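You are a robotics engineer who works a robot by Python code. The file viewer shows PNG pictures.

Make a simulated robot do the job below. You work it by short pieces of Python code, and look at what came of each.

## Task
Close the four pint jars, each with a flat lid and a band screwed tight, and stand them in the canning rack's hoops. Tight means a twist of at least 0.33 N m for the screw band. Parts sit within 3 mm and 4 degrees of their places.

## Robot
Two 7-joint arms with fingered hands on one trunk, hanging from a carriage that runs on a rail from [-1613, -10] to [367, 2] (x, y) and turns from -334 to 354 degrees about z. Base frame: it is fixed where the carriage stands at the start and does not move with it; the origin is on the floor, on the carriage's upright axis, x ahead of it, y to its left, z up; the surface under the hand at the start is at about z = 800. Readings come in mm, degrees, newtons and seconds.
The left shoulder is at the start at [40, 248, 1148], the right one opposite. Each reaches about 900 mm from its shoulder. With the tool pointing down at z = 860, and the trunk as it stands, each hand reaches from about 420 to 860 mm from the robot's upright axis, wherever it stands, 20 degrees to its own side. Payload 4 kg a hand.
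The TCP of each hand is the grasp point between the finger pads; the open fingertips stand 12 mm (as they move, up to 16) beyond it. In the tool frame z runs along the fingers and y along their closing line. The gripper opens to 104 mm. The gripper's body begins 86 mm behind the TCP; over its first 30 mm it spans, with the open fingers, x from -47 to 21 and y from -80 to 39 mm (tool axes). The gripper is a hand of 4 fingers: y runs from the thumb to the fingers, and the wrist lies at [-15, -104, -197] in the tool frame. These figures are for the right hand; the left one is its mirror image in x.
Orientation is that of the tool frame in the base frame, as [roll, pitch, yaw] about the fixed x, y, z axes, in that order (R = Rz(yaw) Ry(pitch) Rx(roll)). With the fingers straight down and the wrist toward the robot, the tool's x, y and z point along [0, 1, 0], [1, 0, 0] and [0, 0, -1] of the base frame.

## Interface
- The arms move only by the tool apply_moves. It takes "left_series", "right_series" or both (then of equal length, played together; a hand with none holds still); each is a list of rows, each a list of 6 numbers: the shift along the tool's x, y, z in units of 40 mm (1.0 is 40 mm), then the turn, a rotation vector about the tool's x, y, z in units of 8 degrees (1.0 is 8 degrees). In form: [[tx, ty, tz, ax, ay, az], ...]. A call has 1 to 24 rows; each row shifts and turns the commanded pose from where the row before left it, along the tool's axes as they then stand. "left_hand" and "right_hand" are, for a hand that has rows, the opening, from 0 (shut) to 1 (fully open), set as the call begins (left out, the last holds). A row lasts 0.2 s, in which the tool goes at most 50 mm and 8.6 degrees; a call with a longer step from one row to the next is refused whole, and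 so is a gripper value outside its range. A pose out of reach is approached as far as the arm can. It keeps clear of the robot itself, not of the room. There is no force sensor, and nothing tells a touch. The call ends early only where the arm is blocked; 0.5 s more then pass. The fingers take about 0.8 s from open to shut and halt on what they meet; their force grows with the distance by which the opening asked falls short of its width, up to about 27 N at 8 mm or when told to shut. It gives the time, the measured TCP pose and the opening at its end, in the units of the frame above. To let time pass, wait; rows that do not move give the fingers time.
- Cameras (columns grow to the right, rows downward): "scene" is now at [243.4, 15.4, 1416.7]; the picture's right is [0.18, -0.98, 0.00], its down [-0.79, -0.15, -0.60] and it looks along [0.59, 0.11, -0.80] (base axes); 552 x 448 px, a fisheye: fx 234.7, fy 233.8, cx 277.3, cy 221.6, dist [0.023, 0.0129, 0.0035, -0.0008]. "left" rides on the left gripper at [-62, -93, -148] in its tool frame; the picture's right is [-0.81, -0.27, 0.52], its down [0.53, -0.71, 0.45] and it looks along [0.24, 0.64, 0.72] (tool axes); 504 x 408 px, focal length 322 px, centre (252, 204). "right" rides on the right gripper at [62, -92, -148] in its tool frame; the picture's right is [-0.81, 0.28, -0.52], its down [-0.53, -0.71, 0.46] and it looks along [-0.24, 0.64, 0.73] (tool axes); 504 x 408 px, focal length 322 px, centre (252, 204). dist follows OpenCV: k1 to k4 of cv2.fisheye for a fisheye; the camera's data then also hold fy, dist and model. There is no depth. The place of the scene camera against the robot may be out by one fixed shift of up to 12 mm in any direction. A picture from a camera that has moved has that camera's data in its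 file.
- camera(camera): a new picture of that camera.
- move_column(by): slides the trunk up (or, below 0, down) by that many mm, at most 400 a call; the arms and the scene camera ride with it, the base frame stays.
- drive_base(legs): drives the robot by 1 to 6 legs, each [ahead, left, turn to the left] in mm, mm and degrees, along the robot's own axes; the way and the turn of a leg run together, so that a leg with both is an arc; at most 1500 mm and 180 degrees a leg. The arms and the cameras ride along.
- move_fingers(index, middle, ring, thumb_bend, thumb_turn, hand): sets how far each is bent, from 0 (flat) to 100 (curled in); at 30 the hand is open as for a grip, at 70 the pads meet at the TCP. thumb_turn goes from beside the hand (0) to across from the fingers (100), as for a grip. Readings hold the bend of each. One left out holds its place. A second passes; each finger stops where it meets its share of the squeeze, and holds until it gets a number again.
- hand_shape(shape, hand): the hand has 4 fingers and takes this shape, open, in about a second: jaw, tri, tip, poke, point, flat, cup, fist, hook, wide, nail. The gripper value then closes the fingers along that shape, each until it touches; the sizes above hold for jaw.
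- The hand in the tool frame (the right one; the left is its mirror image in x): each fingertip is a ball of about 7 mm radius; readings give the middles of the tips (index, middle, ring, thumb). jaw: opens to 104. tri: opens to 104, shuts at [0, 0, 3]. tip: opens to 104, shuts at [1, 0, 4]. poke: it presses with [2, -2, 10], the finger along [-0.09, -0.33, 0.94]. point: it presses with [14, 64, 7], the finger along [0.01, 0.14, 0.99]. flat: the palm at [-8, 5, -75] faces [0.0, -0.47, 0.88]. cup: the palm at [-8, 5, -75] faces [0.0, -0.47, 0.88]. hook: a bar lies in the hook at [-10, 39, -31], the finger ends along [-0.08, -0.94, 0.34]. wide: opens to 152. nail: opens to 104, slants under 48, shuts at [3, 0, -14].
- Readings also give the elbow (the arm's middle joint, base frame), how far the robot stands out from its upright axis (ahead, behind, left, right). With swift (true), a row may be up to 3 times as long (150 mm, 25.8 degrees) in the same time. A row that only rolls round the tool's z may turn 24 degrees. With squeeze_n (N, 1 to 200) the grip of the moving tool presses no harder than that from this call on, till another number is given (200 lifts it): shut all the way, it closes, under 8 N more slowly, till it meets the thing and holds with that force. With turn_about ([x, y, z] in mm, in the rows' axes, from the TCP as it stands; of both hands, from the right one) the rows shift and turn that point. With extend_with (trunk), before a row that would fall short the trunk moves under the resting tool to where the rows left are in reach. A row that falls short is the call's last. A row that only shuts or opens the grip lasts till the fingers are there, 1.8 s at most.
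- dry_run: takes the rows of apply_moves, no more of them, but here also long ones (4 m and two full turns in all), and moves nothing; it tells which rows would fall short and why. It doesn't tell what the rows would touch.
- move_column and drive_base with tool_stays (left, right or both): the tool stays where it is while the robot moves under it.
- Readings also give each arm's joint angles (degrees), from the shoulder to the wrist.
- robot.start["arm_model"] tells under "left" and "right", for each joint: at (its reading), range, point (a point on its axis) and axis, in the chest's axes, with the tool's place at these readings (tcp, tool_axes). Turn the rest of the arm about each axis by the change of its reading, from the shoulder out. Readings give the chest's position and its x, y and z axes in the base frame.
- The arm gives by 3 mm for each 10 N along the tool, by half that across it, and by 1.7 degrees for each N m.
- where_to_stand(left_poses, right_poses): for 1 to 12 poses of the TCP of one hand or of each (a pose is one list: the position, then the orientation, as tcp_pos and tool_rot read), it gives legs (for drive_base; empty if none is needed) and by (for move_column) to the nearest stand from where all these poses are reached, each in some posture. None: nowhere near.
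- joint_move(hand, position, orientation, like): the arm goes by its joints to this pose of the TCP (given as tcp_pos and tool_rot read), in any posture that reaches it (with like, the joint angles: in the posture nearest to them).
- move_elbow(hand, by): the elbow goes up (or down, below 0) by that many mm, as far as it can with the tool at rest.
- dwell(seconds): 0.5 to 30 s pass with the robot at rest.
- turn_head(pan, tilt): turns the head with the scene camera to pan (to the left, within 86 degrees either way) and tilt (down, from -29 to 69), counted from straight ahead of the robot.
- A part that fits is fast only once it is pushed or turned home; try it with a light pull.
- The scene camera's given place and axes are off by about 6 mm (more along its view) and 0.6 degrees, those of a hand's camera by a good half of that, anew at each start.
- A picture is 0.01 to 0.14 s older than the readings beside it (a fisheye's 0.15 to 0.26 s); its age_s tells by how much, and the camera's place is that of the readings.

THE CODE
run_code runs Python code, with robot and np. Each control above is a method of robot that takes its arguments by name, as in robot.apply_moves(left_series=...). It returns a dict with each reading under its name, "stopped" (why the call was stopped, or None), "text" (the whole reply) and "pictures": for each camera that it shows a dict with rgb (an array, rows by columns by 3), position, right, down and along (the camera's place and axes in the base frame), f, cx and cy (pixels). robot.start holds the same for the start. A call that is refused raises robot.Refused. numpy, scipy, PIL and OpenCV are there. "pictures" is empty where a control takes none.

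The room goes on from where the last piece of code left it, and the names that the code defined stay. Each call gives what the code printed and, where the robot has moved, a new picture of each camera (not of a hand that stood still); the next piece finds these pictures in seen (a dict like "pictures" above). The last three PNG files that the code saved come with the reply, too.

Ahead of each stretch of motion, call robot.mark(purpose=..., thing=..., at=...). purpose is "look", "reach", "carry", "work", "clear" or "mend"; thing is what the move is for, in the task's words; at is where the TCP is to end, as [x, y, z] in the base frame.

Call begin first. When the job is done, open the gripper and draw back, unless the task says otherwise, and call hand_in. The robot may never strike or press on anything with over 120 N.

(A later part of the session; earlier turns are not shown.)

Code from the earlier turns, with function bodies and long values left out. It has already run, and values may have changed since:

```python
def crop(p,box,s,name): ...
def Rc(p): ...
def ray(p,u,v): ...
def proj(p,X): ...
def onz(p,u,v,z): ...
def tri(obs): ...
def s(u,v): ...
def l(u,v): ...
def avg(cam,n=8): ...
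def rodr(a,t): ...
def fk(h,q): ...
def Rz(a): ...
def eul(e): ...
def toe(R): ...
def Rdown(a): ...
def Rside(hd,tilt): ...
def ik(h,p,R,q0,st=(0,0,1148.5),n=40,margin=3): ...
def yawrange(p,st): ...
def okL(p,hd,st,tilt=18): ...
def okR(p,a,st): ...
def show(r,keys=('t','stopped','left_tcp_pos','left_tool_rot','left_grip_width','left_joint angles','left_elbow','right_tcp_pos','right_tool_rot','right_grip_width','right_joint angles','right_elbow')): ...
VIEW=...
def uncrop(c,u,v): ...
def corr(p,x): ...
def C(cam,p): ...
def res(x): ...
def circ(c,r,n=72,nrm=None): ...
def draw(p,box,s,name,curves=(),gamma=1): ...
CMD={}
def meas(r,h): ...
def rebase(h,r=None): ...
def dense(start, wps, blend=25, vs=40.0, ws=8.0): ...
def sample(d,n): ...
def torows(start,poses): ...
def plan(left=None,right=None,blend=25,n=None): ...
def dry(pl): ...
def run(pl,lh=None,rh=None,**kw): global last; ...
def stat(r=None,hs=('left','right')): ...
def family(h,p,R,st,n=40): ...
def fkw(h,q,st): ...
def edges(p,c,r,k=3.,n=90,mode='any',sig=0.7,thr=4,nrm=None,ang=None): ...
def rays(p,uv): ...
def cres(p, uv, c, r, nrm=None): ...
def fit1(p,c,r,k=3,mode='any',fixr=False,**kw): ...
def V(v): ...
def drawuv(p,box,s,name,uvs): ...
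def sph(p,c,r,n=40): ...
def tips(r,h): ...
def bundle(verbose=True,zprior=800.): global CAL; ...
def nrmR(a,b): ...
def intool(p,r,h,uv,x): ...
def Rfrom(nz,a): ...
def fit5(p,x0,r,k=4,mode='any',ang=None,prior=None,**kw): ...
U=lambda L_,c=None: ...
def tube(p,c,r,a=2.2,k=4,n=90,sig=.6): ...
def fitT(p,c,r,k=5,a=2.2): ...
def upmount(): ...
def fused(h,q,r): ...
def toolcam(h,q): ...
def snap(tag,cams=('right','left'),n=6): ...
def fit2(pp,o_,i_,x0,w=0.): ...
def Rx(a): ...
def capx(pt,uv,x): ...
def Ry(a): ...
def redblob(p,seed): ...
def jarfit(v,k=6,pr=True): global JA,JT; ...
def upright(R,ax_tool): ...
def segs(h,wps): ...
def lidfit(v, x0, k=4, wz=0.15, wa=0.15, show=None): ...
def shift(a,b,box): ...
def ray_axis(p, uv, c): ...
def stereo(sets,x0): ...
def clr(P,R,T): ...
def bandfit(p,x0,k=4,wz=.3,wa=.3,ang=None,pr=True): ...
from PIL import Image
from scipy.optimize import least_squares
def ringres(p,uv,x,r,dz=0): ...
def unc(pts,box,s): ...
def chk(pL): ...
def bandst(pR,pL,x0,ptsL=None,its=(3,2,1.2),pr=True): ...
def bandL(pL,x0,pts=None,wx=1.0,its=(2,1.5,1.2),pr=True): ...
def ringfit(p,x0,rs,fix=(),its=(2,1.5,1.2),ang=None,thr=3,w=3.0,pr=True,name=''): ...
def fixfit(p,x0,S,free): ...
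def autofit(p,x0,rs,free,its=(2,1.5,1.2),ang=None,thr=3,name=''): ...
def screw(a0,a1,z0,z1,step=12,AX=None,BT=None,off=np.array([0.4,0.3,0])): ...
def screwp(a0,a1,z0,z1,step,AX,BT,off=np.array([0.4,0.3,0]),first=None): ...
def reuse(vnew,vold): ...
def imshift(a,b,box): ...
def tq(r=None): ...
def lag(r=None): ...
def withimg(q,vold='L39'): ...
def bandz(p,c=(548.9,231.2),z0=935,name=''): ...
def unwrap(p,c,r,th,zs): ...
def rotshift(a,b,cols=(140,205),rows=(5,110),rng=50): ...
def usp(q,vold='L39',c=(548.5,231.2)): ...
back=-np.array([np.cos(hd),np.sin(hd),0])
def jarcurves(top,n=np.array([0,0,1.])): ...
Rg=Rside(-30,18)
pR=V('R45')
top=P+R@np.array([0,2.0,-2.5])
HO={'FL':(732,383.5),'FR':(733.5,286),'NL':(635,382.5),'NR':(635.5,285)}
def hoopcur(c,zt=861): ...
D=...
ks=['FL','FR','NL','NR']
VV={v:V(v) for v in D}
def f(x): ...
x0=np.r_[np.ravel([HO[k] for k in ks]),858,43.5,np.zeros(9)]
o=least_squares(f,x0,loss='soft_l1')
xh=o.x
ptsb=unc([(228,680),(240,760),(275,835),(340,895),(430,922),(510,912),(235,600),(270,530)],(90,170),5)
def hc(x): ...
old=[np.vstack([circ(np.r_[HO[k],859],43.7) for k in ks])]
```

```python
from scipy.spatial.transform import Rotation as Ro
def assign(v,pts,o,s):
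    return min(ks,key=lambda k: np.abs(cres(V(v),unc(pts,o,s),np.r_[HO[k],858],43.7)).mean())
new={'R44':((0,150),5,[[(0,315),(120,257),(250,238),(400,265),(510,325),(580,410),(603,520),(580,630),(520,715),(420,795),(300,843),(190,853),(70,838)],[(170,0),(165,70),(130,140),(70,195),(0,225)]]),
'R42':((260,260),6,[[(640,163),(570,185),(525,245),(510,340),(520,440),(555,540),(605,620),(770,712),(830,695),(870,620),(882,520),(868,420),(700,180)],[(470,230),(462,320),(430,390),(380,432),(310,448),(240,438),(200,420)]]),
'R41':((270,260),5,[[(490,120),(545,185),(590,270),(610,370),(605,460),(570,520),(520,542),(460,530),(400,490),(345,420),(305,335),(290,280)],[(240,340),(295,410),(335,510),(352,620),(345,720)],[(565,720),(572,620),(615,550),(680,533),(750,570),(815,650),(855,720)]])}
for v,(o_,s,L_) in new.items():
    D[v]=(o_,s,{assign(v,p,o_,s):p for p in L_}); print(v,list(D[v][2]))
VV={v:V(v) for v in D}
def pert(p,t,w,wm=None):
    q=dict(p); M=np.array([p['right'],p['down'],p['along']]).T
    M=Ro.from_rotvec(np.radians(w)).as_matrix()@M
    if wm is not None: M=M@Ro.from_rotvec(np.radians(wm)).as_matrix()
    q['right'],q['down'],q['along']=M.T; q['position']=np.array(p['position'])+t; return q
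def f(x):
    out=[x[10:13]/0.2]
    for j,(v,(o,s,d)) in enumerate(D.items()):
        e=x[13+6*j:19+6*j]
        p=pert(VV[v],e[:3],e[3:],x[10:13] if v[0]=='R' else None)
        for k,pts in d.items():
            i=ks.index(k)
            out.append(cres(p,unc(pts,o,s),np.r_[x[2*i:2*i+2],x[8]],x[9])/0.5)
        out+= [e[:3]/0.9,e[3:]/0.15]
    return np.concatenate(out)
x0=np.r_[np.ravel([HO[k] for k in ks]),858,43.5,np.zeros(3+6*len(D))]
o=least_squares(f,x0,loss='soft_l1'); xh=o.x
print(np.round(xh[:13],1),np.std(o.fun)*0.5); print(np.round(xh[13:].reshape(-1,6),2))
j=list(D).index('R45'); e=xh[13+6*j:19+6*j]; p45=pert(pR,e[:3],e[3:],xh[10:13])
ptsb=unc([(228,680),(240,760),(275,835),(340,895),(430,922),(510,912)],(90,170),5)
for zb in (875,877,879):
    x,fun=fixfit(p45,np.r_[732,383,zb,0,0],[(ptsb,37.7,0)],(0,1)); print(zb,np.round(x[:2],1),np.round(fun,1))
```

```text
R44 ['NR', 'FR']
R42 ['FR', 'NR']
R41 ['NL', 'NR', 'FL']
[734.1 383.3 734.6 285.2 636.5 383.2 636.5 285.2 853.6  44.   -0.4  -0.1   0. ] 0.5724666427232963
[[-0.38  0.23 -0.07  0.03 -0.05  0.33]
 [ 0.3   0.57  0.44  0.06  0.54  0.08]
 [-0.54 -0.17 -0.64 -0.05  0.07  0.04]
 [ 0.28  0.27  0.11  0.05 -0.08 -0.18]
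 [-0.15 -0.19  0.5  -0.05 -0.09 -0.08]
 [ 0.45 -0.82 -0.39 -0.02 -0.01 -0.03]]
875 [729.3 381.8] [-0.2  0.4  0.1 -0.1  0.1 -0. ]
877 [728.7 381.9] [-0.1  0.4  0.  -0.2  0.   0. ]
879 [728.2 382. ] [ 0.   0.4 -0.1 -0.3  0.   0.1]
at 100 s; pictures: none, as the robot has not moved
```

```python
HO={k:tuple(xh[2*i:2*i+2]) for i,k in enumerate(ks)}; HZ=853.6
cr,Rr=CMD['right']
p1=cr+np.array([4,1.3,-15])
robot.mark(purpose='carry',thing='closed jar 1 into the far left hoop',at=p1.tolist())
r=run({'right':segs('right',[(p1,Rr,2)])})
stat(hs=('right',))
snap('46',('right',))
pR=V('R46')
draw(pR,(100,220,260,390),6,'/tmp/b.png',[],gamma=1.2)
```

```text
t 100.4 stopped None chest [224.2, 1.7, 1226.1]
right pos [733.9 383.5 979.5] rot [-180.0, -0.2, 125.0] err [-0.87 -0.44 -0.5 ] [0.16 0.11 0.  ] w 66.3
   q [91.9, 1.9, -100.8, 69.9, -119.5, 64.1, -109.7] elbow [654.0, -39.7, 1229.2]
   tips [[8.6, 41.7, 7.8], [-8.6, 42.8, 5.1], [-25.2, -3.9, -66.3], [1.3, -38.8, 3.0]] bend [41.0, 43.0, 100.0, 49.0, 99.0]
at 101 s; pictures: scene, right, b.png
```

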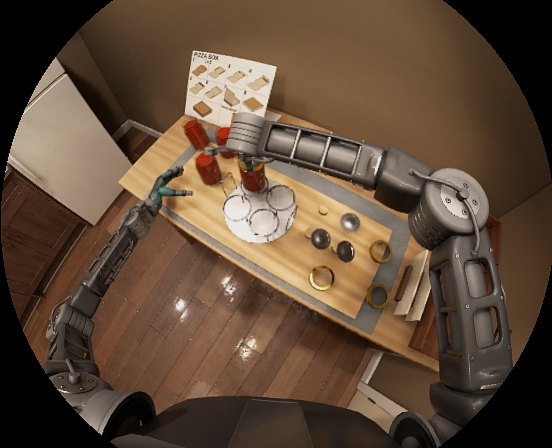

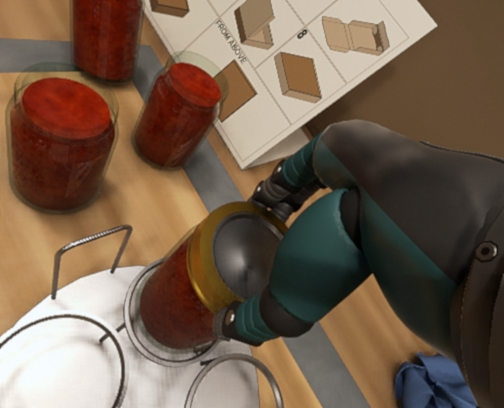

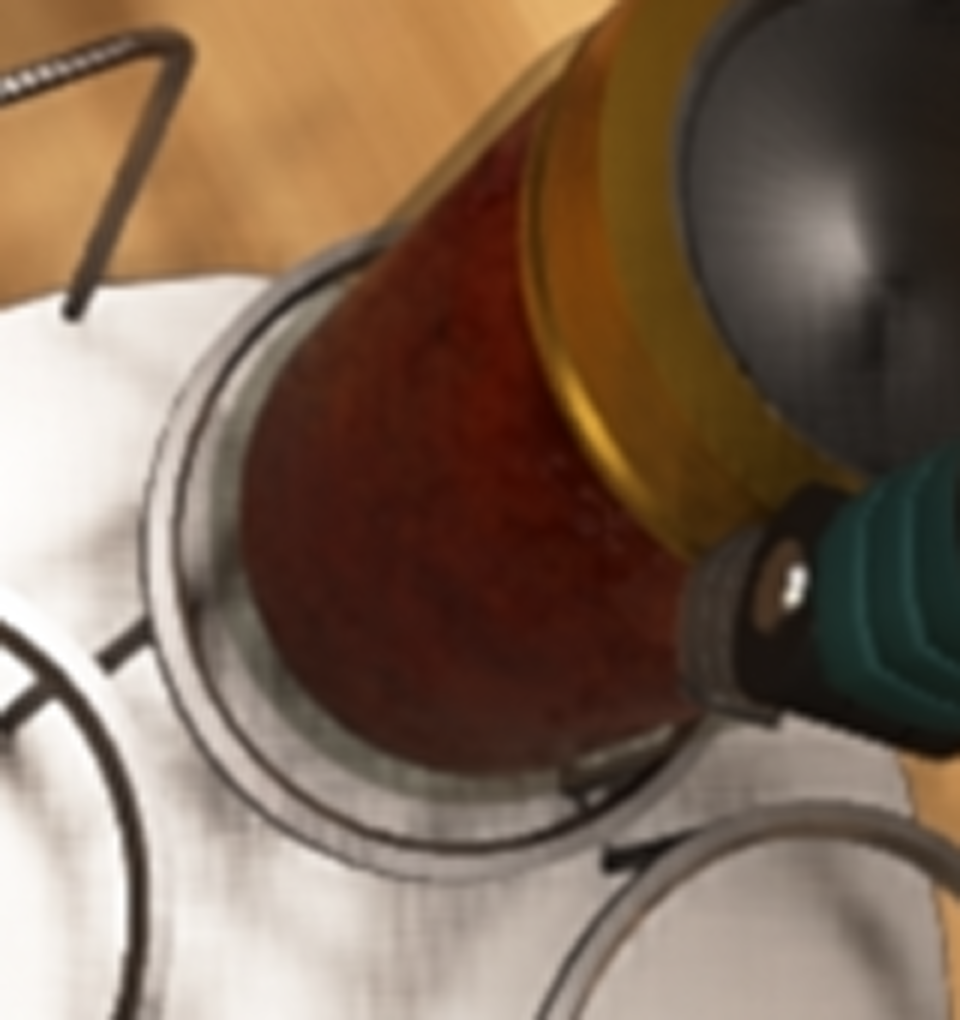

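```python
o_=(100,220)
hp=unc([(360,245),(280,295),(205,385),(165,490),(160,590),(195,700),(265,790),(360,848),(450,865),(540,852),(620,810),(690,740)],o_,6)
jb=unc([(213,470),(208,540),(222,620),(262,700),(330,768),(410,800),(480,805),(550,795),(235,400),(280,335)],o_,6)
x,fun=fixfit(pR,np.r_[734,383,HZ,0,0],[(hp,44,0)],(0,1)); print('hoop',np.round(x[:2],1),np.round(fun,1))
P,R=VIEW['R46'][1]['tool']; print(P)
for zb in (860,862,864):
    x,fun=fixfit(pR,np.r_[732,383,zb,0,0],[(jb,37.7,0)],(0,1)); print(zb,np.round(x[:2],1),np.round(fun,1))
xb=autofit(pR,np.r_[P+R@np.array([0,2,-2.5]),0,0],[(35.9,0),(28.8,0)],(0,1),name='band top')
```

```text
hoop [735.1 384.4] [-1.3 -0.4  0.1 -0.  -0.3  0.   0.2  0.  -0.1 -0.2  0.  -0.1]
[733.78 383.8  979.59]
860 [733.8 385.5] [-0.1  0.2  0.2  0.1 -0.4 -0.1  0.1 -0.7 -0.6 -0.8]
862 [733.2 385.5] [-0.   0.2  0.2  0.  -0.4 -0.1  0.1 -0.6 -0.4 -0.5]
864 [732.7 385.5] [ 0.1  0.2  0.1 -0.  -0.5 -0.1  0.2 -0.4 -0.3 -0.2]
band top [735.43 386.09 982.09   0.     0.  ] inl 55 of 85
at 101 s; pictures: none, as the robot has not moved
```

```python
cr,Rr=CMD['right']
p1=cr+np.array([1.2,-1.2,0]); p1[2]=932.5
robot.mark(purpose='carry',thing='closed jar 1 into the far left hoop',at=p1.tolist())
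r=run({'right':segs('right',[(np.r_[p1[:2],972],Rr,1),(np.r_[p1[:2],940],Rr,3),(p1,Rr,2)])})
stat(hs=('right',))
snap('47',('right',))
pR=V('R47'); P,R=VIEW['R47'][1]['tool']
xb=autofit(pR,np.r_[P+R@np.array([0,2,-2.5]),0,0],[(35.9,0),(28.8,0)],(0,1),name='band top')
draw(pR,(90,180,310,400),5,'/tmp/b.png',jarcurves(xb[:3])+[circ(np.r_[735.1,384.4,HZ],44)],gamma=1.0)
```

```text
t 102.3 stopped None chest [224.3, 1.8, 1226.2]
right pos [735.6 383.6 937.1] rot [179.7, -0.4, 125.2] err [-0.37  0.86  4.6 ] [ 0.5  -0.02  0.2 ] w 66.9
   q [88.4, 1.1, -103.3, 68.2, -122.6, 60.8, -107.6] elbow [653.5, -33.2, 1209.5]
   tips [[8.3, 42.2, 7.2], [-8.6, 42.8, 5.1], [-25.2, -3.9, -66.3], [1.3, -38.8, 3.0]] bend [41.0, 43.0, 100.0, 49.0, 99.0]
band top [737.4  386.23 939.07   0.     0.  ] inl 54 of 85
at 102 s; pictures: scene, right, b.png
```

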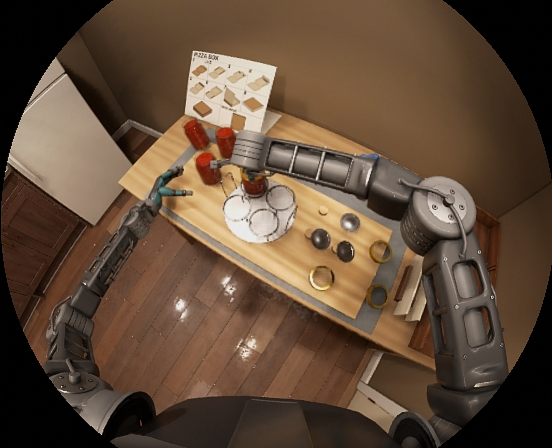

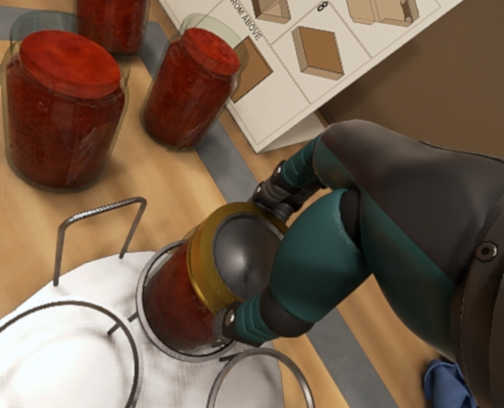

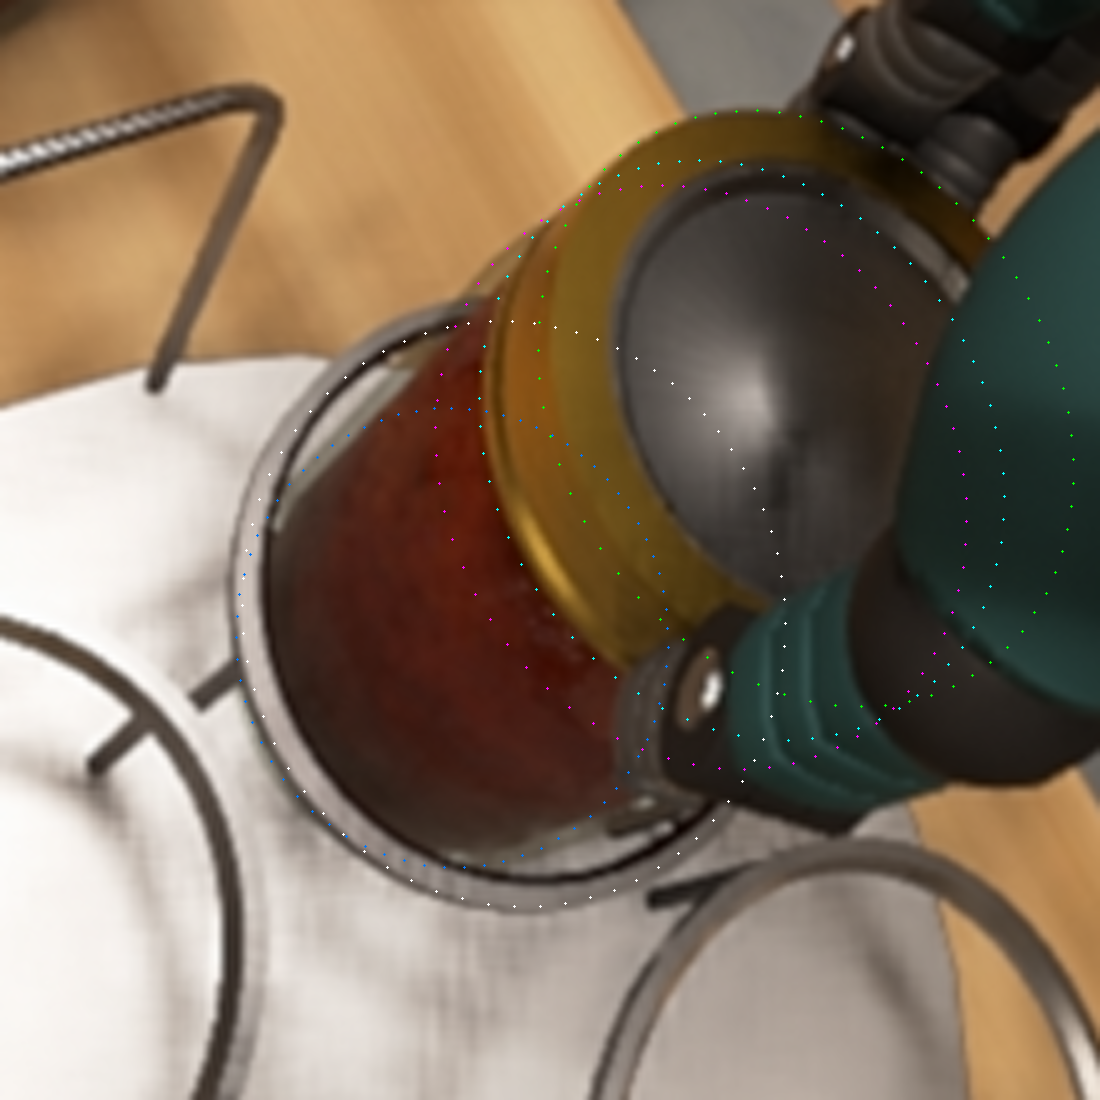

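```python
draw(pR,(125,225,255,375),8,'/tmp/b.png',[],gamma=1.3)
```

```text
at 102 s; pictures: b.png
```

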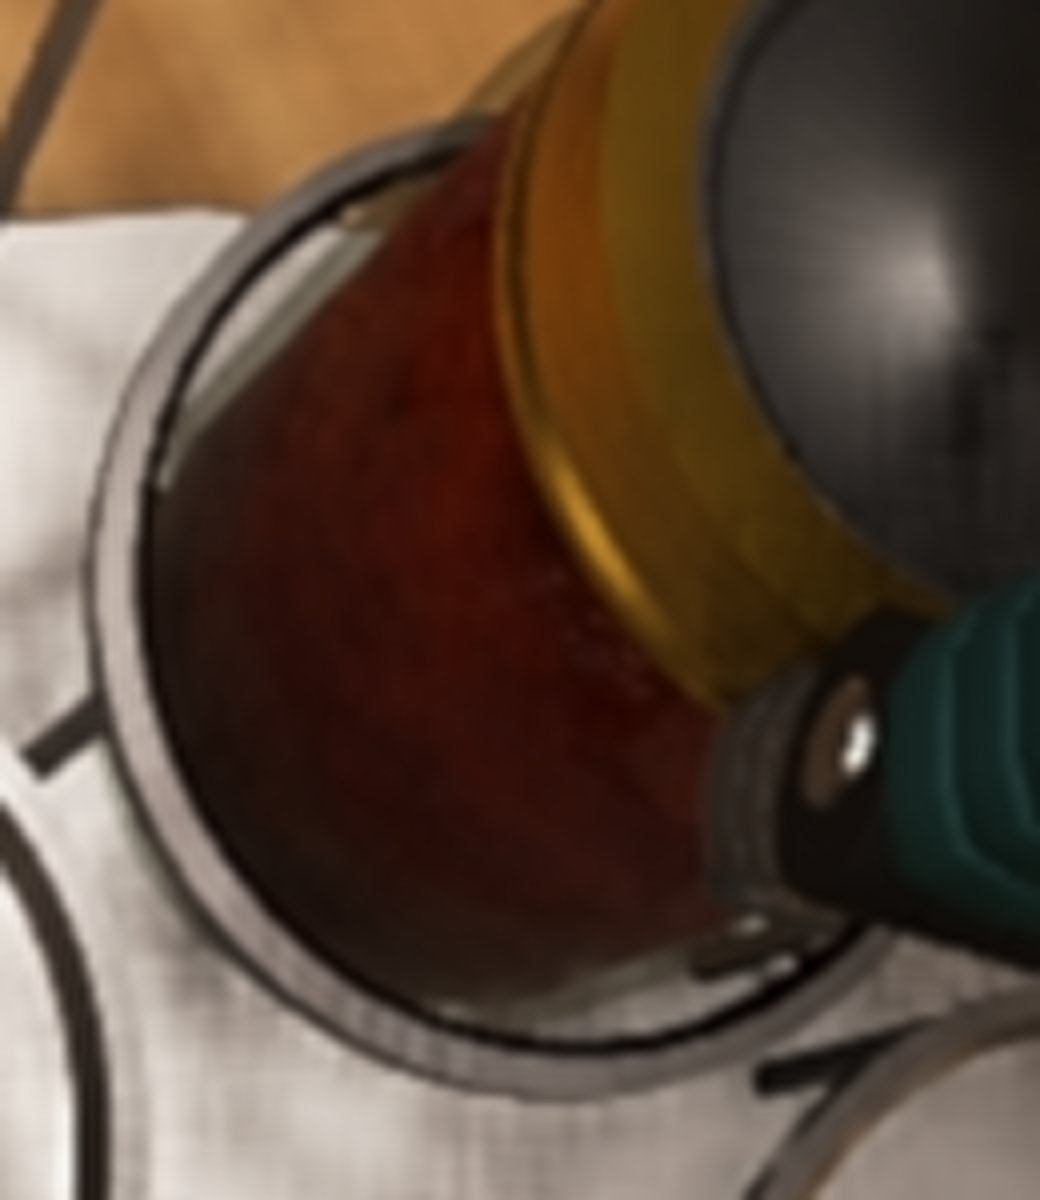

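```python
def rays(p,uv):
    uv=np.array(uv,float)
    d=np.array(p['along'])+((uv[:,0]-p['cx'])/p['f'])[:,None]*np.array(p['right'])+((uv[:,1]-p['cy'])/p['f'])[:,None]*np.array(p['down'])
    return d/np.linalg.norm(d,axis=1)[:,None]
def cyld(p,uv,c,n=np.array([0,0,1.])):
    d=rays(p,uv); m=np.cross(d,n); m/=np.linalg.norm(m,axis=1)[:,None]
    return m@(np.r_[c[:2],860]-np.array(p['position']))
o_=(125,225)
hp=unc([(460,140),(370,175),(280,232),(200,330),(140,440),(118,580),(135,720),(190,850),(280,960),(400,1040),(520,1072),(640,1070),(760,1035),(850,970)],o_,8)
xh_,fun=fixfit(pR,np.r_[734,383,HZ,0,0],[(hp,44,0)],(0,1)); print('hoop',np.round(xh_[:2],1),np.round(fun,1))
xh2,fun=fixfit(pR,np.r_[734,383,HZ,0,0],[(hp,44,0)],(0,1,2)); print('hoop',np.round(xh2[:3],1),np.round(fun,1))
s1=unc([(200,390),(270,310),(340,230),(450,110)],o_,8); s2=unc([(560,1020),(640,997),(700,978)],o_,8)
print(cyld(pR,s1,xh_),cyld(pR,s2,xh_))
print(cyld(pR,s1,xb),cyld(pR,s2,xb))
print('cam',pR['position'])
jb=unc([(110,800),(140,870),(180,925)],o_,8)
print(ringres(pR,jb,np.r_[xh_[:2],819,0,0],37.7), ringres(pR,jb,np.r_[xb[:2],819,0,0],37.7))
```

```text
hoop [736.4 385. ] [-1.4 -0.5 -0.2  0.7 -0.1  0.   0.   0.   0.  -0.1  0.1 -0.1 -0.9 -1. ]
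hoop [735.6 384.8 856.4] [-0.7  0.1  0.1  0.8 -0.1 -0.  -0.1 -0.1  0.   0.   0.4  0.4 -0.2 -0.1]
[39.22 39.44 39.64 39.59] [-37.63 -37.91 -37.96]
[38.43 38.66 38.86 38.81] [-39.14 -39.42 -39.47]
cam [ 620.76  379.73 1088.27]
[-0.58 -0.75 -0.61] [-1.77 -2.3  -2.44]
at 102 s; pictures: none, as the robot has not moved
```

```python
def saucefit(views,x0,k=(5,3,1.5)):
    x=np.array(x0,float)
    for kk in k:
        S=[(V(v),edges(V(v),x,28.8,k=kk,mode='any',thr=5)) for v in views]
        o=least_squares(lambda y: np.concatenate([cres(p,uv,y,28.8) for p,uv in S if len(uv)]),x,loss='cauchy',f_scale=0.4); x=o.x
    print(views,np.round(x,1),(abs(o.fun)<0.7).sum(),len(o.fun)); return x
j2=saucefit(['R45','R46','R47','L45'],[703.5,553.2,919])
j3=saucefit(['R45','R46','R47','L45'],[831,570.6,919])
j4=saucefit(['L45','L44'],[818,732,910])
cur=[circ(j2,28.8),circ(j3,28.8),circ(j4,28.8),np.vstack([circ(j-[0,0,105],38) for j in (j2,j3,j4)])]
draw(V('R47'),(0,0,260,200),4,'/tmp/a.png',cur)
draw(V('L45'),(210,60,470,380),3,'/tmp/b.png',cur)
```

```text
['R45', 'R46', 'R47', 'L45'] [704.2 552.4 919.3] 275 353
['R45', 'R46', 'R47', 'L45'] [830.3 569.2 919. ] 280 342
['L45', 'L44'] [843.8 750.9 906.5] 54 77
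at 102 s; pictures: a.png, b.png
```

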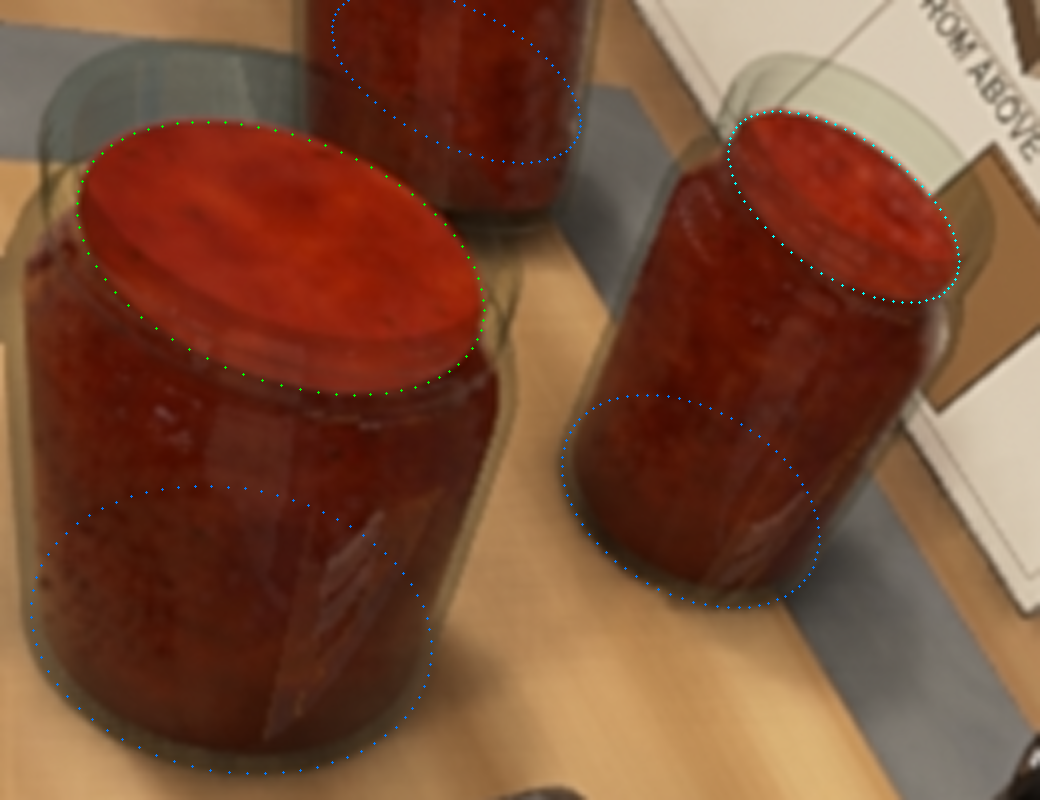

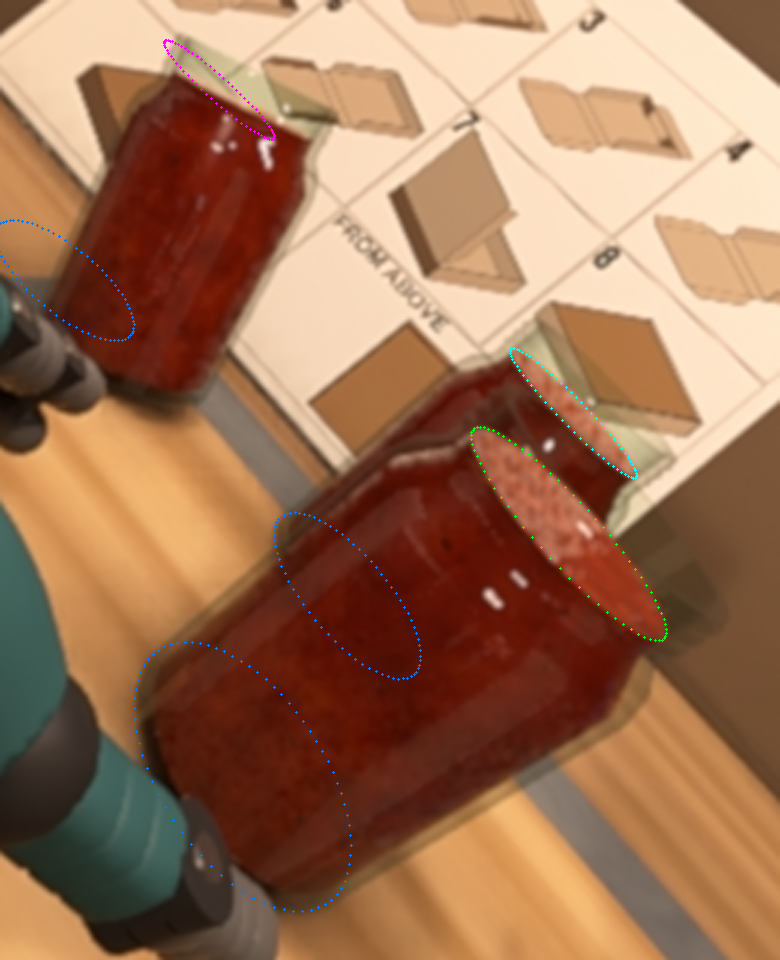

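```python
cl,Rl=CMD['left']; cr,Rr=CMD['right']
RLd=Rdown(30)@Rx(-0.8)
LFR=np.array([787.3,61.9,827.8])
hov=LFR-RLd@np.array([0,5.9,0])+[0,0,20]-np.array([0.5,0.3,-0.5])
g2=np.r_[j2[:2],861]+back*2-np.array([0.9,0.3,0.5])
robot.mark(purpose='clear',thing='jar 1 in its hoop',at=(cr+[0,0,50]).tolist())
r=run({'right':[(cr+[0,0,3],Rr),(cr+[0,0,4],Rr)]},rh=0.81)
cr,Rr=CMD['right']
pl=plan(right=[(cr+[0,0,48],Rr),(np.array([775,170,965.]),RLd),(hov+[0,0,25],RLd),(hov,RLd,2)],
        left=[(g2+back*25,Rg),(g2,Rg,2)],blend=20)
print(len(pl['right']),dry(pl))
robot.mark(purpose='reach',thing='flat lid (right hand) and jar 2 (left hand)',at=hov.tolist())
r=run(pl)
stat()
snap('48')
x=lidfit('R48',np.r_[0,5.9,20,0,0]) if False else None
pR=V('R48')
xl=autofit(pR,np.r_[LFR,0,0],[(32.8,0)],(0,1),its=(4,2,1.2),name='lid')
P,R=VIEW['R48'][1]['tool']; print(R.T@(xl[:3]-P))
draw(pR,(130,170,330,400),4,'/tmp/a.png',[circ(xl[:3],32.8),circ(xl[:3],27.8)],gamma=0.6)
j=saucefit(['L48'],j2,k=(4,2,1.2)); P,R=VIEW['L48'][1]['tool']; print(j[:2]-P[:2])
```

```text
11 every row is in reach
left fingertips at the last pose, as now bent (base frame): [[735.0, 602.0, 867.0], [731.0, 605.0, 850.0], [724.0, 609.0, 836.0], [673.0, 501.0, 862.0]]
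right fingertips at the last pose, as now bent (base frame): [[823.0, 91.0, 843.0], [830.0, 76.0, 844.0], [789.0, 33.0, 908.0], [736.0, 32.0, 844.0]]
t 106.0 stopped None chest [224.5, 2.0, 1226.1]
left pos [701.4 552.5 862.6] rot [178.7, 72.0, 148.9] err [-0.17 -0.6   2.1 ] [ 0.35 -0.2   0.14] w 98.4
   q [23.0, 45.1, -40.0, 78.8, -21.4, -0.1, 150.8] elbow [154.2, 487.8, 1011.8]
   tips [[-5.6, 58.3, 3.2], [11.5, 58.8, 4.1], [27.0, 58.9, 0.6], [-0.6, -60.0, 0.5]] bend [30.0, 30.0, 30.0, 34.0, 97.0]
right pos [781.3  58.1 847.2] rot [179.0, 0.0, 119.9] err [-0.39 -0.55 -1.02] [ 0.1  -0.17 -0.1 ] w 81.7
   q [84.5, 54.3, -113.8, 114.3, -147.6, 53.5, -96.8] elbow [672.7, -325.2, 1189.7]
   tips [[9.2, 49.2, 2.2], [-8.7, 48.0, 3.9], [-25.5, -6.3, -56.1], [0.1, -50.5, 2.9]] bend [38.0, 38.0, 95.0, 39.0, 98.0]
lid [788.83  61.22 827.8    0.     0.  ] inl 78 of 80
[-1.11  7.74 19.23]
['L48'] [705.  550.7 919.2] 82 85
[ 3.15 -3.29]
at 106 s; pictures: scene, right, left, a.png
```

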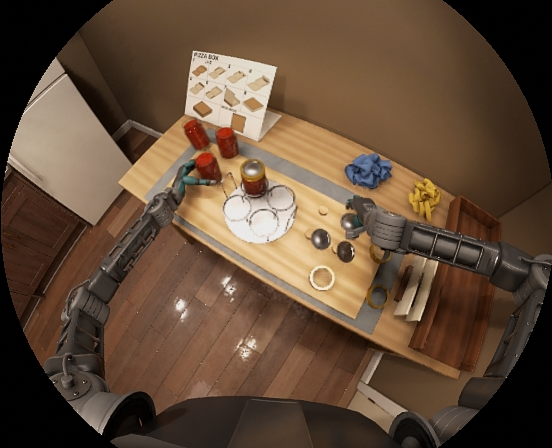

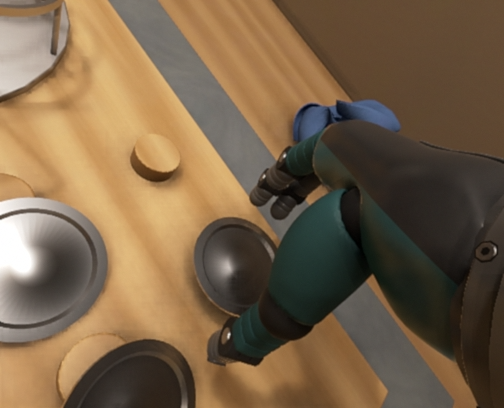

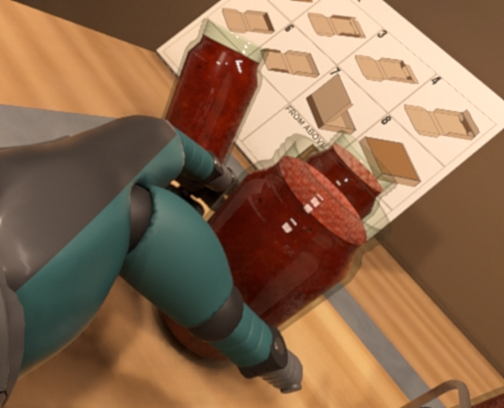

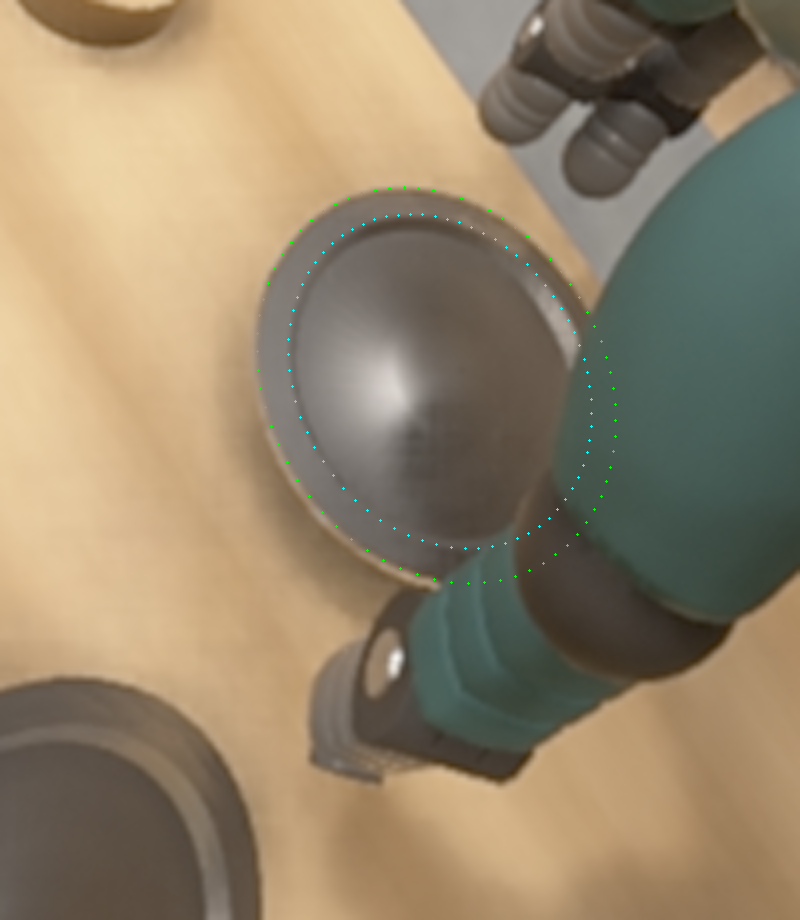

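```python
cl,Rl=CMD['left']; cr,Rr=CMD['right']
tc=toolcam('right',VIEW['R48'][1]) if False else None
x5=autofit(pR,xl,[(32.8,0),(27.8,0)],(0,1,2),its=(1.2,1.0),name='lid z free')
P,R=VIEW['R48'][1]['tool']; lt=R.T@(xl[:3]-P); print(lt,R.T@(x5[:3]-P))
d=Rr@np.array([-0.8,1.4,0]); d[2]=0
pr=cr+d
plf=cl-back*1.5+np.array([-0.4,-0.7,-0.8])
robot.mark(purpose='reach',thing='jar 2 (left hand) and flat lid (right hand)',at=plf.tolist())
r=run({'right':[(pr,Rr)]*2,'left':[(plf,Rl)]*2},lh=0.0,squeeze_n=200)
last=robot.move_fingers(hand='right',thumb_bend=47,thumb_turn=100)
stat(last)
snap('49')
pR=V('R49')
xl=autofit(pR,np.r_[LFR,0,0],[(32.8,0)],(0,1),its=(4,2,1.2),name='lid')
P,R=VIEW['R49'][1]['tool']; print(R.T@(xl[:3]-P))
x5=autofit(pR,xl,[(32.8,0),(27.8,0)],(0,1,2),its=(1.2,1.0),name='lid z free'); print(R.T@(x5[:3]-P))
```

```text
lid z free [788.93  61.13 827.59   0.     0.  ] inl 148 of 155
[-1.11  7.74 19.23] [-1.23  7.77 19.44]
t 107.8 stopped None chest [224.5, 1.9, 1226.1]
left pos [700.9 552.5 860.8] rot [178.7, 72.1, 148.7] err [-1.57  0.85  1.1 ] [ 0.29 -0.29 -0.06] w 70.6
   q [23.0, 45.0, -40.0, 78.9, -21.5, 0.0, 150.7] elbow [155.1, 487.3, 1008.7]
   tips [[-5.5, 43.1, 3.9], [11.2, 44.1, 4.1], [27.3, 43.2, 0.1], [-0.2, -41.9, 3.2]] bend [42.0, 41.0, 43.0, 46.0, 99.0]
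right pos [784.2  58.3 847.3] rot [179.0, 0.0, 119.9] err [ 0.9  -0.36 -0.92] [ 0.1  -0.17 -0.1 ] w 72.4
   q [84.5, 54.2, -113.8, 113.9, -147.4, 53.2, -97.1] elbow [672.7, -329.5, 1194.6]
   tips [[9.2, 49.2, 2.2], [-8.7, 48.0, 3.9], [-25.5, -6.3, -56.1], [0.0, -37.5, 2.9]] bend [38.0, 38.0, 95.0, 47.0, 99.0]
lid [789.64  61.68 827.8    0.     0.  ] inl 73 of 73
[-0.12  6.15 19.46]
lid z free [789.34  61.46 828.21   0.     0.  ] inl 136 of 140
[-0.16  5.79 19.04]
at 108 s; pictures: scene, right, left
```

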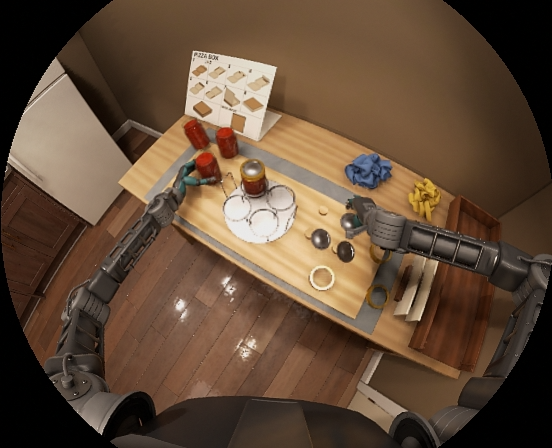

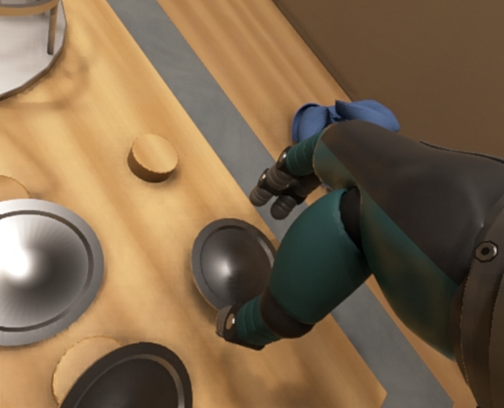

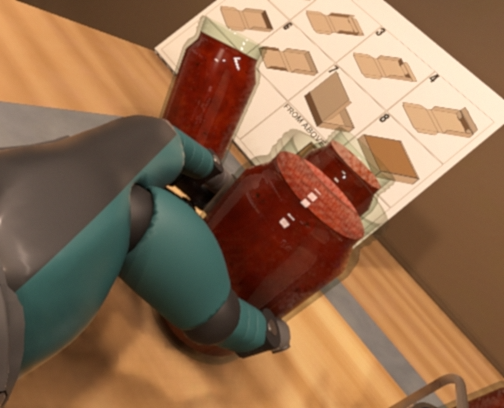

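```python
cl,Rl=CMD['left']; cr,Rr=CMD['right']
pr=cr+[0,0,-22.6]
robot.mark(purpose='reach',thing='flat lid',at=pr.tolist())
r=run({'right':segs('right',[(cr+[0,0,-16],Rr,2),(pr,Rr,2)]),'left':segs('left',[(cl+[0,0,12],Rl,2),(cl+[0,0,42],Rl,2)])})
stat()
snap('50')
pR=V('R50'); P,R=VIEW['R50'][1]['tool']
xl=autofit(pR,np.r_[P+R@np.array([0,6,-3.3]),0,0],[(32.8,0),(27.8,0)],(0,1,2),its=(3,2,1.2),name='lid'); print(R.T@(xl[:3]-P))
draw(pR,(160,160,330,370),5,'/tmp/a.png',[circ(xl[:3],32.8),circ(xl[:3],27.8)],gamma=0.6)
jarfit('L50')
```

```text
t 109.6 stopped None chest [224.2, 1.5, 1226.1]
left pos [703.3 552.7 903.5] rot [178.9, 72.1, 149.0] err [0.83 1.05 1.8 ] [ 0.24 -0.26  0.05] w 68.9
   q [27.9, 51.6, -46.3, 85.4, -16.0, -4.9, 152.6] elbow [149.1, 511.3, 1043.0]
   tips [[-4.8, 42.9, 4.4], [11.2, 44.1, 4.1], [28.6, 43.4, 0.0], [-0.2, -41.9, 3.2]] bend [42.0, 41.0, 43.0, 48.0, 99.0]
right pos [783.3  58.9 824.9] rot [179.1, 0.1, 119.9] err [-0.    0.24 -0.72] [-0.04 -0.14 -0.1 ] w 72.4
   q [81.8, 52.8, -114.0, 111.6, -150.2, 51.9, -95.3] elbow [672.3, -318.2, 1181.1]
   tips [[9.2, 49.2, 2.2], [-8.7, 48.0, 3.9], [-25.5, -6.3, -56.1], [0.0, -37.5, 2.9]] bend [38.0, 38.0, 95.0, 47.0, 99.0]
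lid [789.03  61.05 828.35   0.     0.  ] inl 117 of 120
[-0.61  6.06 -3.64]
L50 sauce tool [-54.9    2.37 -14.2 ] axis [-54.3    0.39 -18.29] n 59 /60 | world [706.21 552.65 959.89] tilt deg [-0.5   0.39]
at 110 s; pictures: scene, right, left, a.png
```

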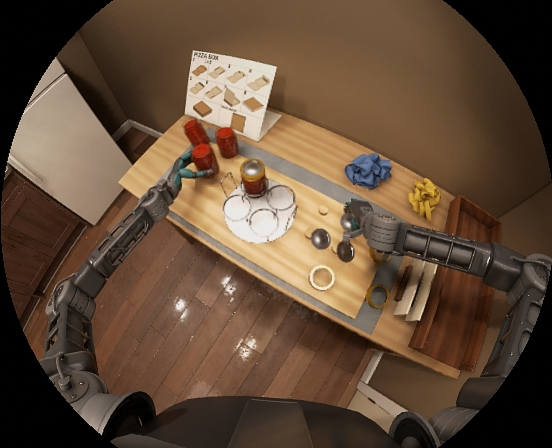

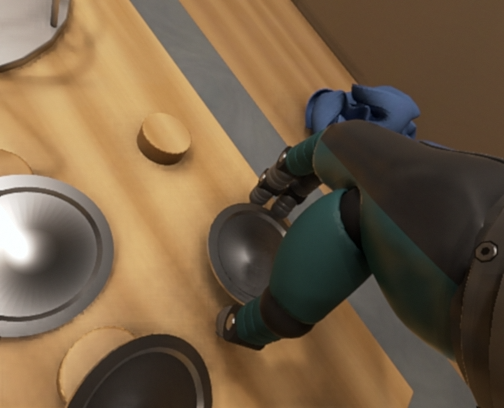

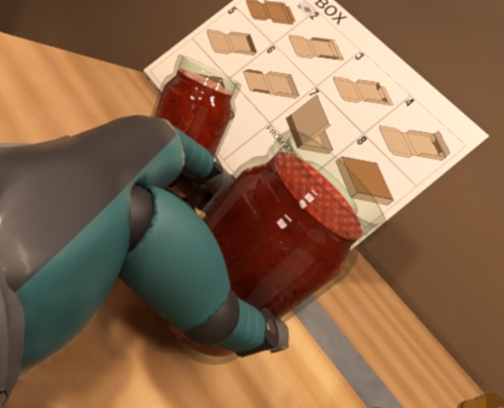

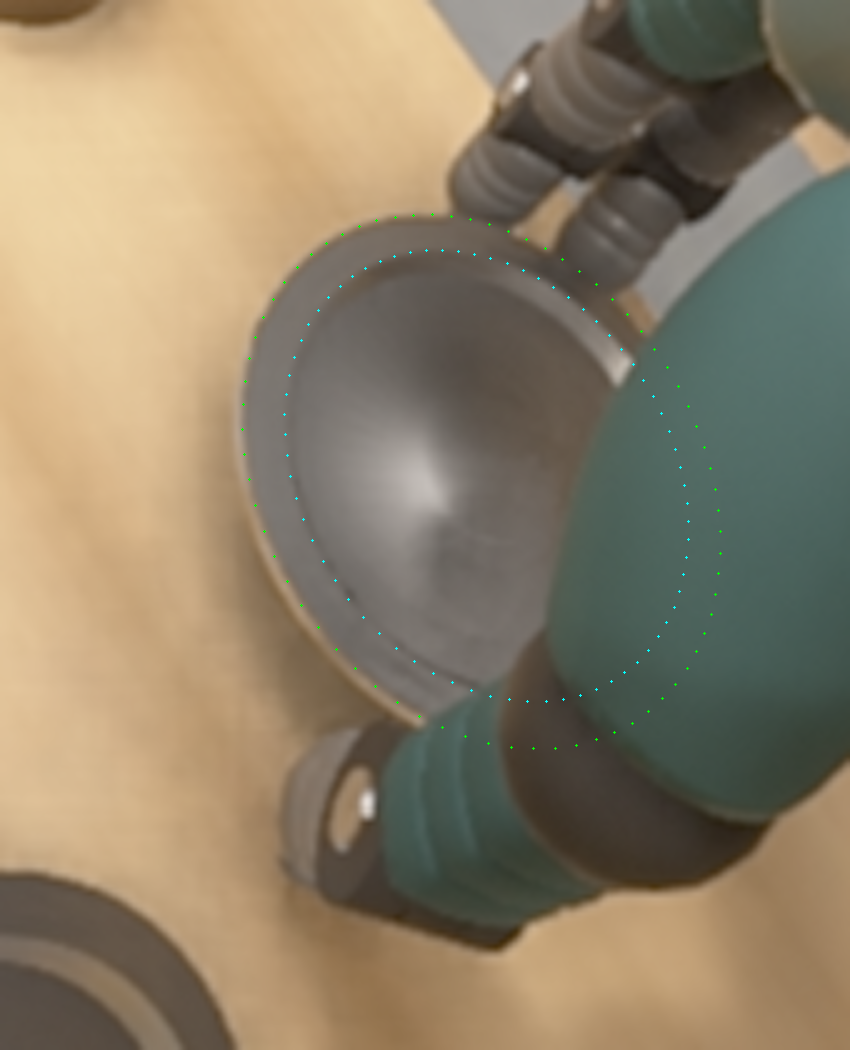

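```python
robot.mark(purpose='reach',thing='flat lid',at=[783.3,58.9,824.9])
last=robot.move_fingers(hand='right',thumb_bend=56.5)
stat(last,hs=('right',))
snap('51',('right',))
pR=V('R51'); P,R=VIEW['R51'][1]['tool']
def lidtool(v,x0,show=True):
    p=V(v); P,R=VIEW[v][1]['tool']
    best=None
    x=np.r_[P+R@np.array(x0[:3],float),0,0]
    x=autofit(p,x,[(32.8,0),(27.8,0)],(0,1),its=(3,2),name='')
    x=autofit(p,x,[(32.8,0),(27.8,0)],(0,1,2,3,4),its=(1.5,1.2,1.0),name='lid')
    n=nrmR(x[3],x[4]); nt=R.T@n[:,2]
    print('  in tool',np.round(R.T@(x[:3]-P),2),'normal(deg)',np.round(np.degrees(nt[:2]),1))
    if show: draw(p,(160,150,330,360),5,'/tmp/a.png',[circ(x[:3],32.8,nrm=n),circ(x[:3],27.8,nrm=n)],gamma=0.6)
    return x
x=lidtool('R51',(-0.7,13,-4.3))
```

```text
t 110.9 stopped None chest [224.2, 1.6, 1226.1]
right pos [783.4  58.9 824.9] rot [179.1, 0.1, 119.9] err [ 0.1   0.24 -0.72] [-0.04 -0.14 -0.1 ] w 60.2
   q [81.8, 52.8, -114.0, 111.6, -150.2, 51.9, -95.3] elbow [672.3, -318.2, 1181.1]
   tips [[9.1, 49.5, 4.1], [-8.9, 50.0, 3.7], [-25.5, -6.3, -56.1], [0.8, -25.6, 2.5]] bend [37.0, 37.0, 95.0, 51.0, 100.0]
 [793.35  62.81 829.13   0.     0.  ] inl 46 of 100
lid [787.42  61.93 838.15  -7.87   3.24] inl 86 of 97
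  in tool [  0.97   5.23 -13.45] normal(deg) [5.2 7.7]
at 111 s; pictures: scene, right, a.png
```

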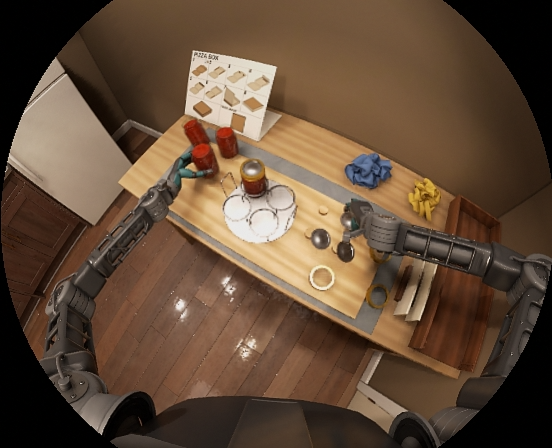

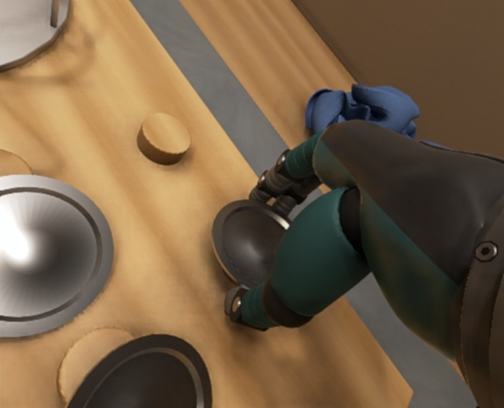

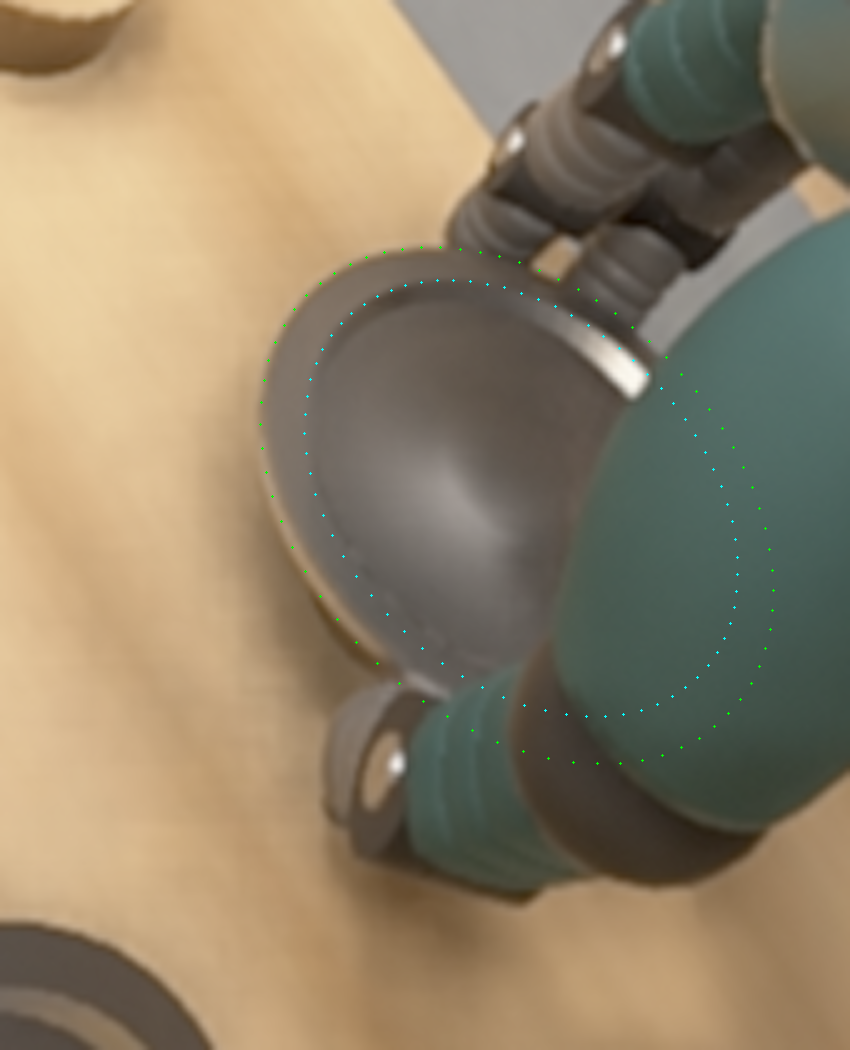

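```python
def lidscan(v,zs,x00,uv=None):
    p=V(v); P,R=VIEW[v][1]['tool']
    x=np.array(x00,float)
    Rn=nrmR(x[3],x[4])
    S=[(edges(p,x[:3],r,k=1.2,nrm=Rn,thr=3,n=120),r,0) for r in (32.8,27.8)]
    res=[]
    for z in zs:
        y=x.copy(); cam=np.array(p['position']); zz=(P+R@np.array([0,12,z]))[2]
        y[:3]=cam+(x[:3]-cam)*(zz-cam[2])/(x[2]-cam[2])
        y,fun=fixfit(p,y,S,(0,1,3,4))
        nt=R.T@nrmR(y[3],y[4])[:,2]
        print(np.round(R.T@(y[:3]-P),1),'n',np.round(np.degrees(nt[:2]),1),'cost %.1f'%np.sum(np.log1p((fun/0.3)**2)),(abs(fun)<0.5).sum()); res.append(y)
    return res
res=lidscan('R51',(-3,-4.5,-6,-8,-10,-13),x)
print([k for k in VIEW if k[0]=='R'][-30:])
```

```text
[-1.4 12.9 -3. ] n [6.5 4.1] cost 77.2 80
[-1.1 11.8 -4.5] n [6.4 4.7] cost 71.9 84
[-0.7 10.7 -6. ] n [6.2 5.3] cost 67.3 83
[-0.3  9.2 -8. ] n [5.9 6. ] cost 61.6 84
[  0.2   7.8 -10.1] n [5.7 6.7] cost 56.6 82
[  0.9   5.5 -13.1] n [5.3 7.6] cost 52.7 82
['R22', 'R23', 'R24', 'R25', 'R26', 'R27', 'R28', 'R29', 'R30', 'R31', 'R32', 'R33', 'R34', 'R35', 'R36', 'R37', 'R38', 'R39', 'R40', 'R41', 'R42', 'R43', 'R44', 'R45', 'R46', 'R47', 'R48', 'R49', 'R50', 'R51']
at 111 s; pictures: none, as the robot has not moved
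```

```python
ims=[np.array(Image.fromarray(VIEW[k][1]['rgb'].astype('uint8')).crop((195,165,315,345)).resize((360,540),Image.LANCZOS)).astype(float) for k in ['R25','R26','R27','R28','R29','R51']]
ims=[255*(i/255)**0.6 for i in ims]
Image.fromarray(np.vstack([np.hstack(ims[:3]),np.hstack(ims[3:])]).astype('uint8')).save('/tmp/a.png')
```

```text
at 111 s; pictures: a.png
```

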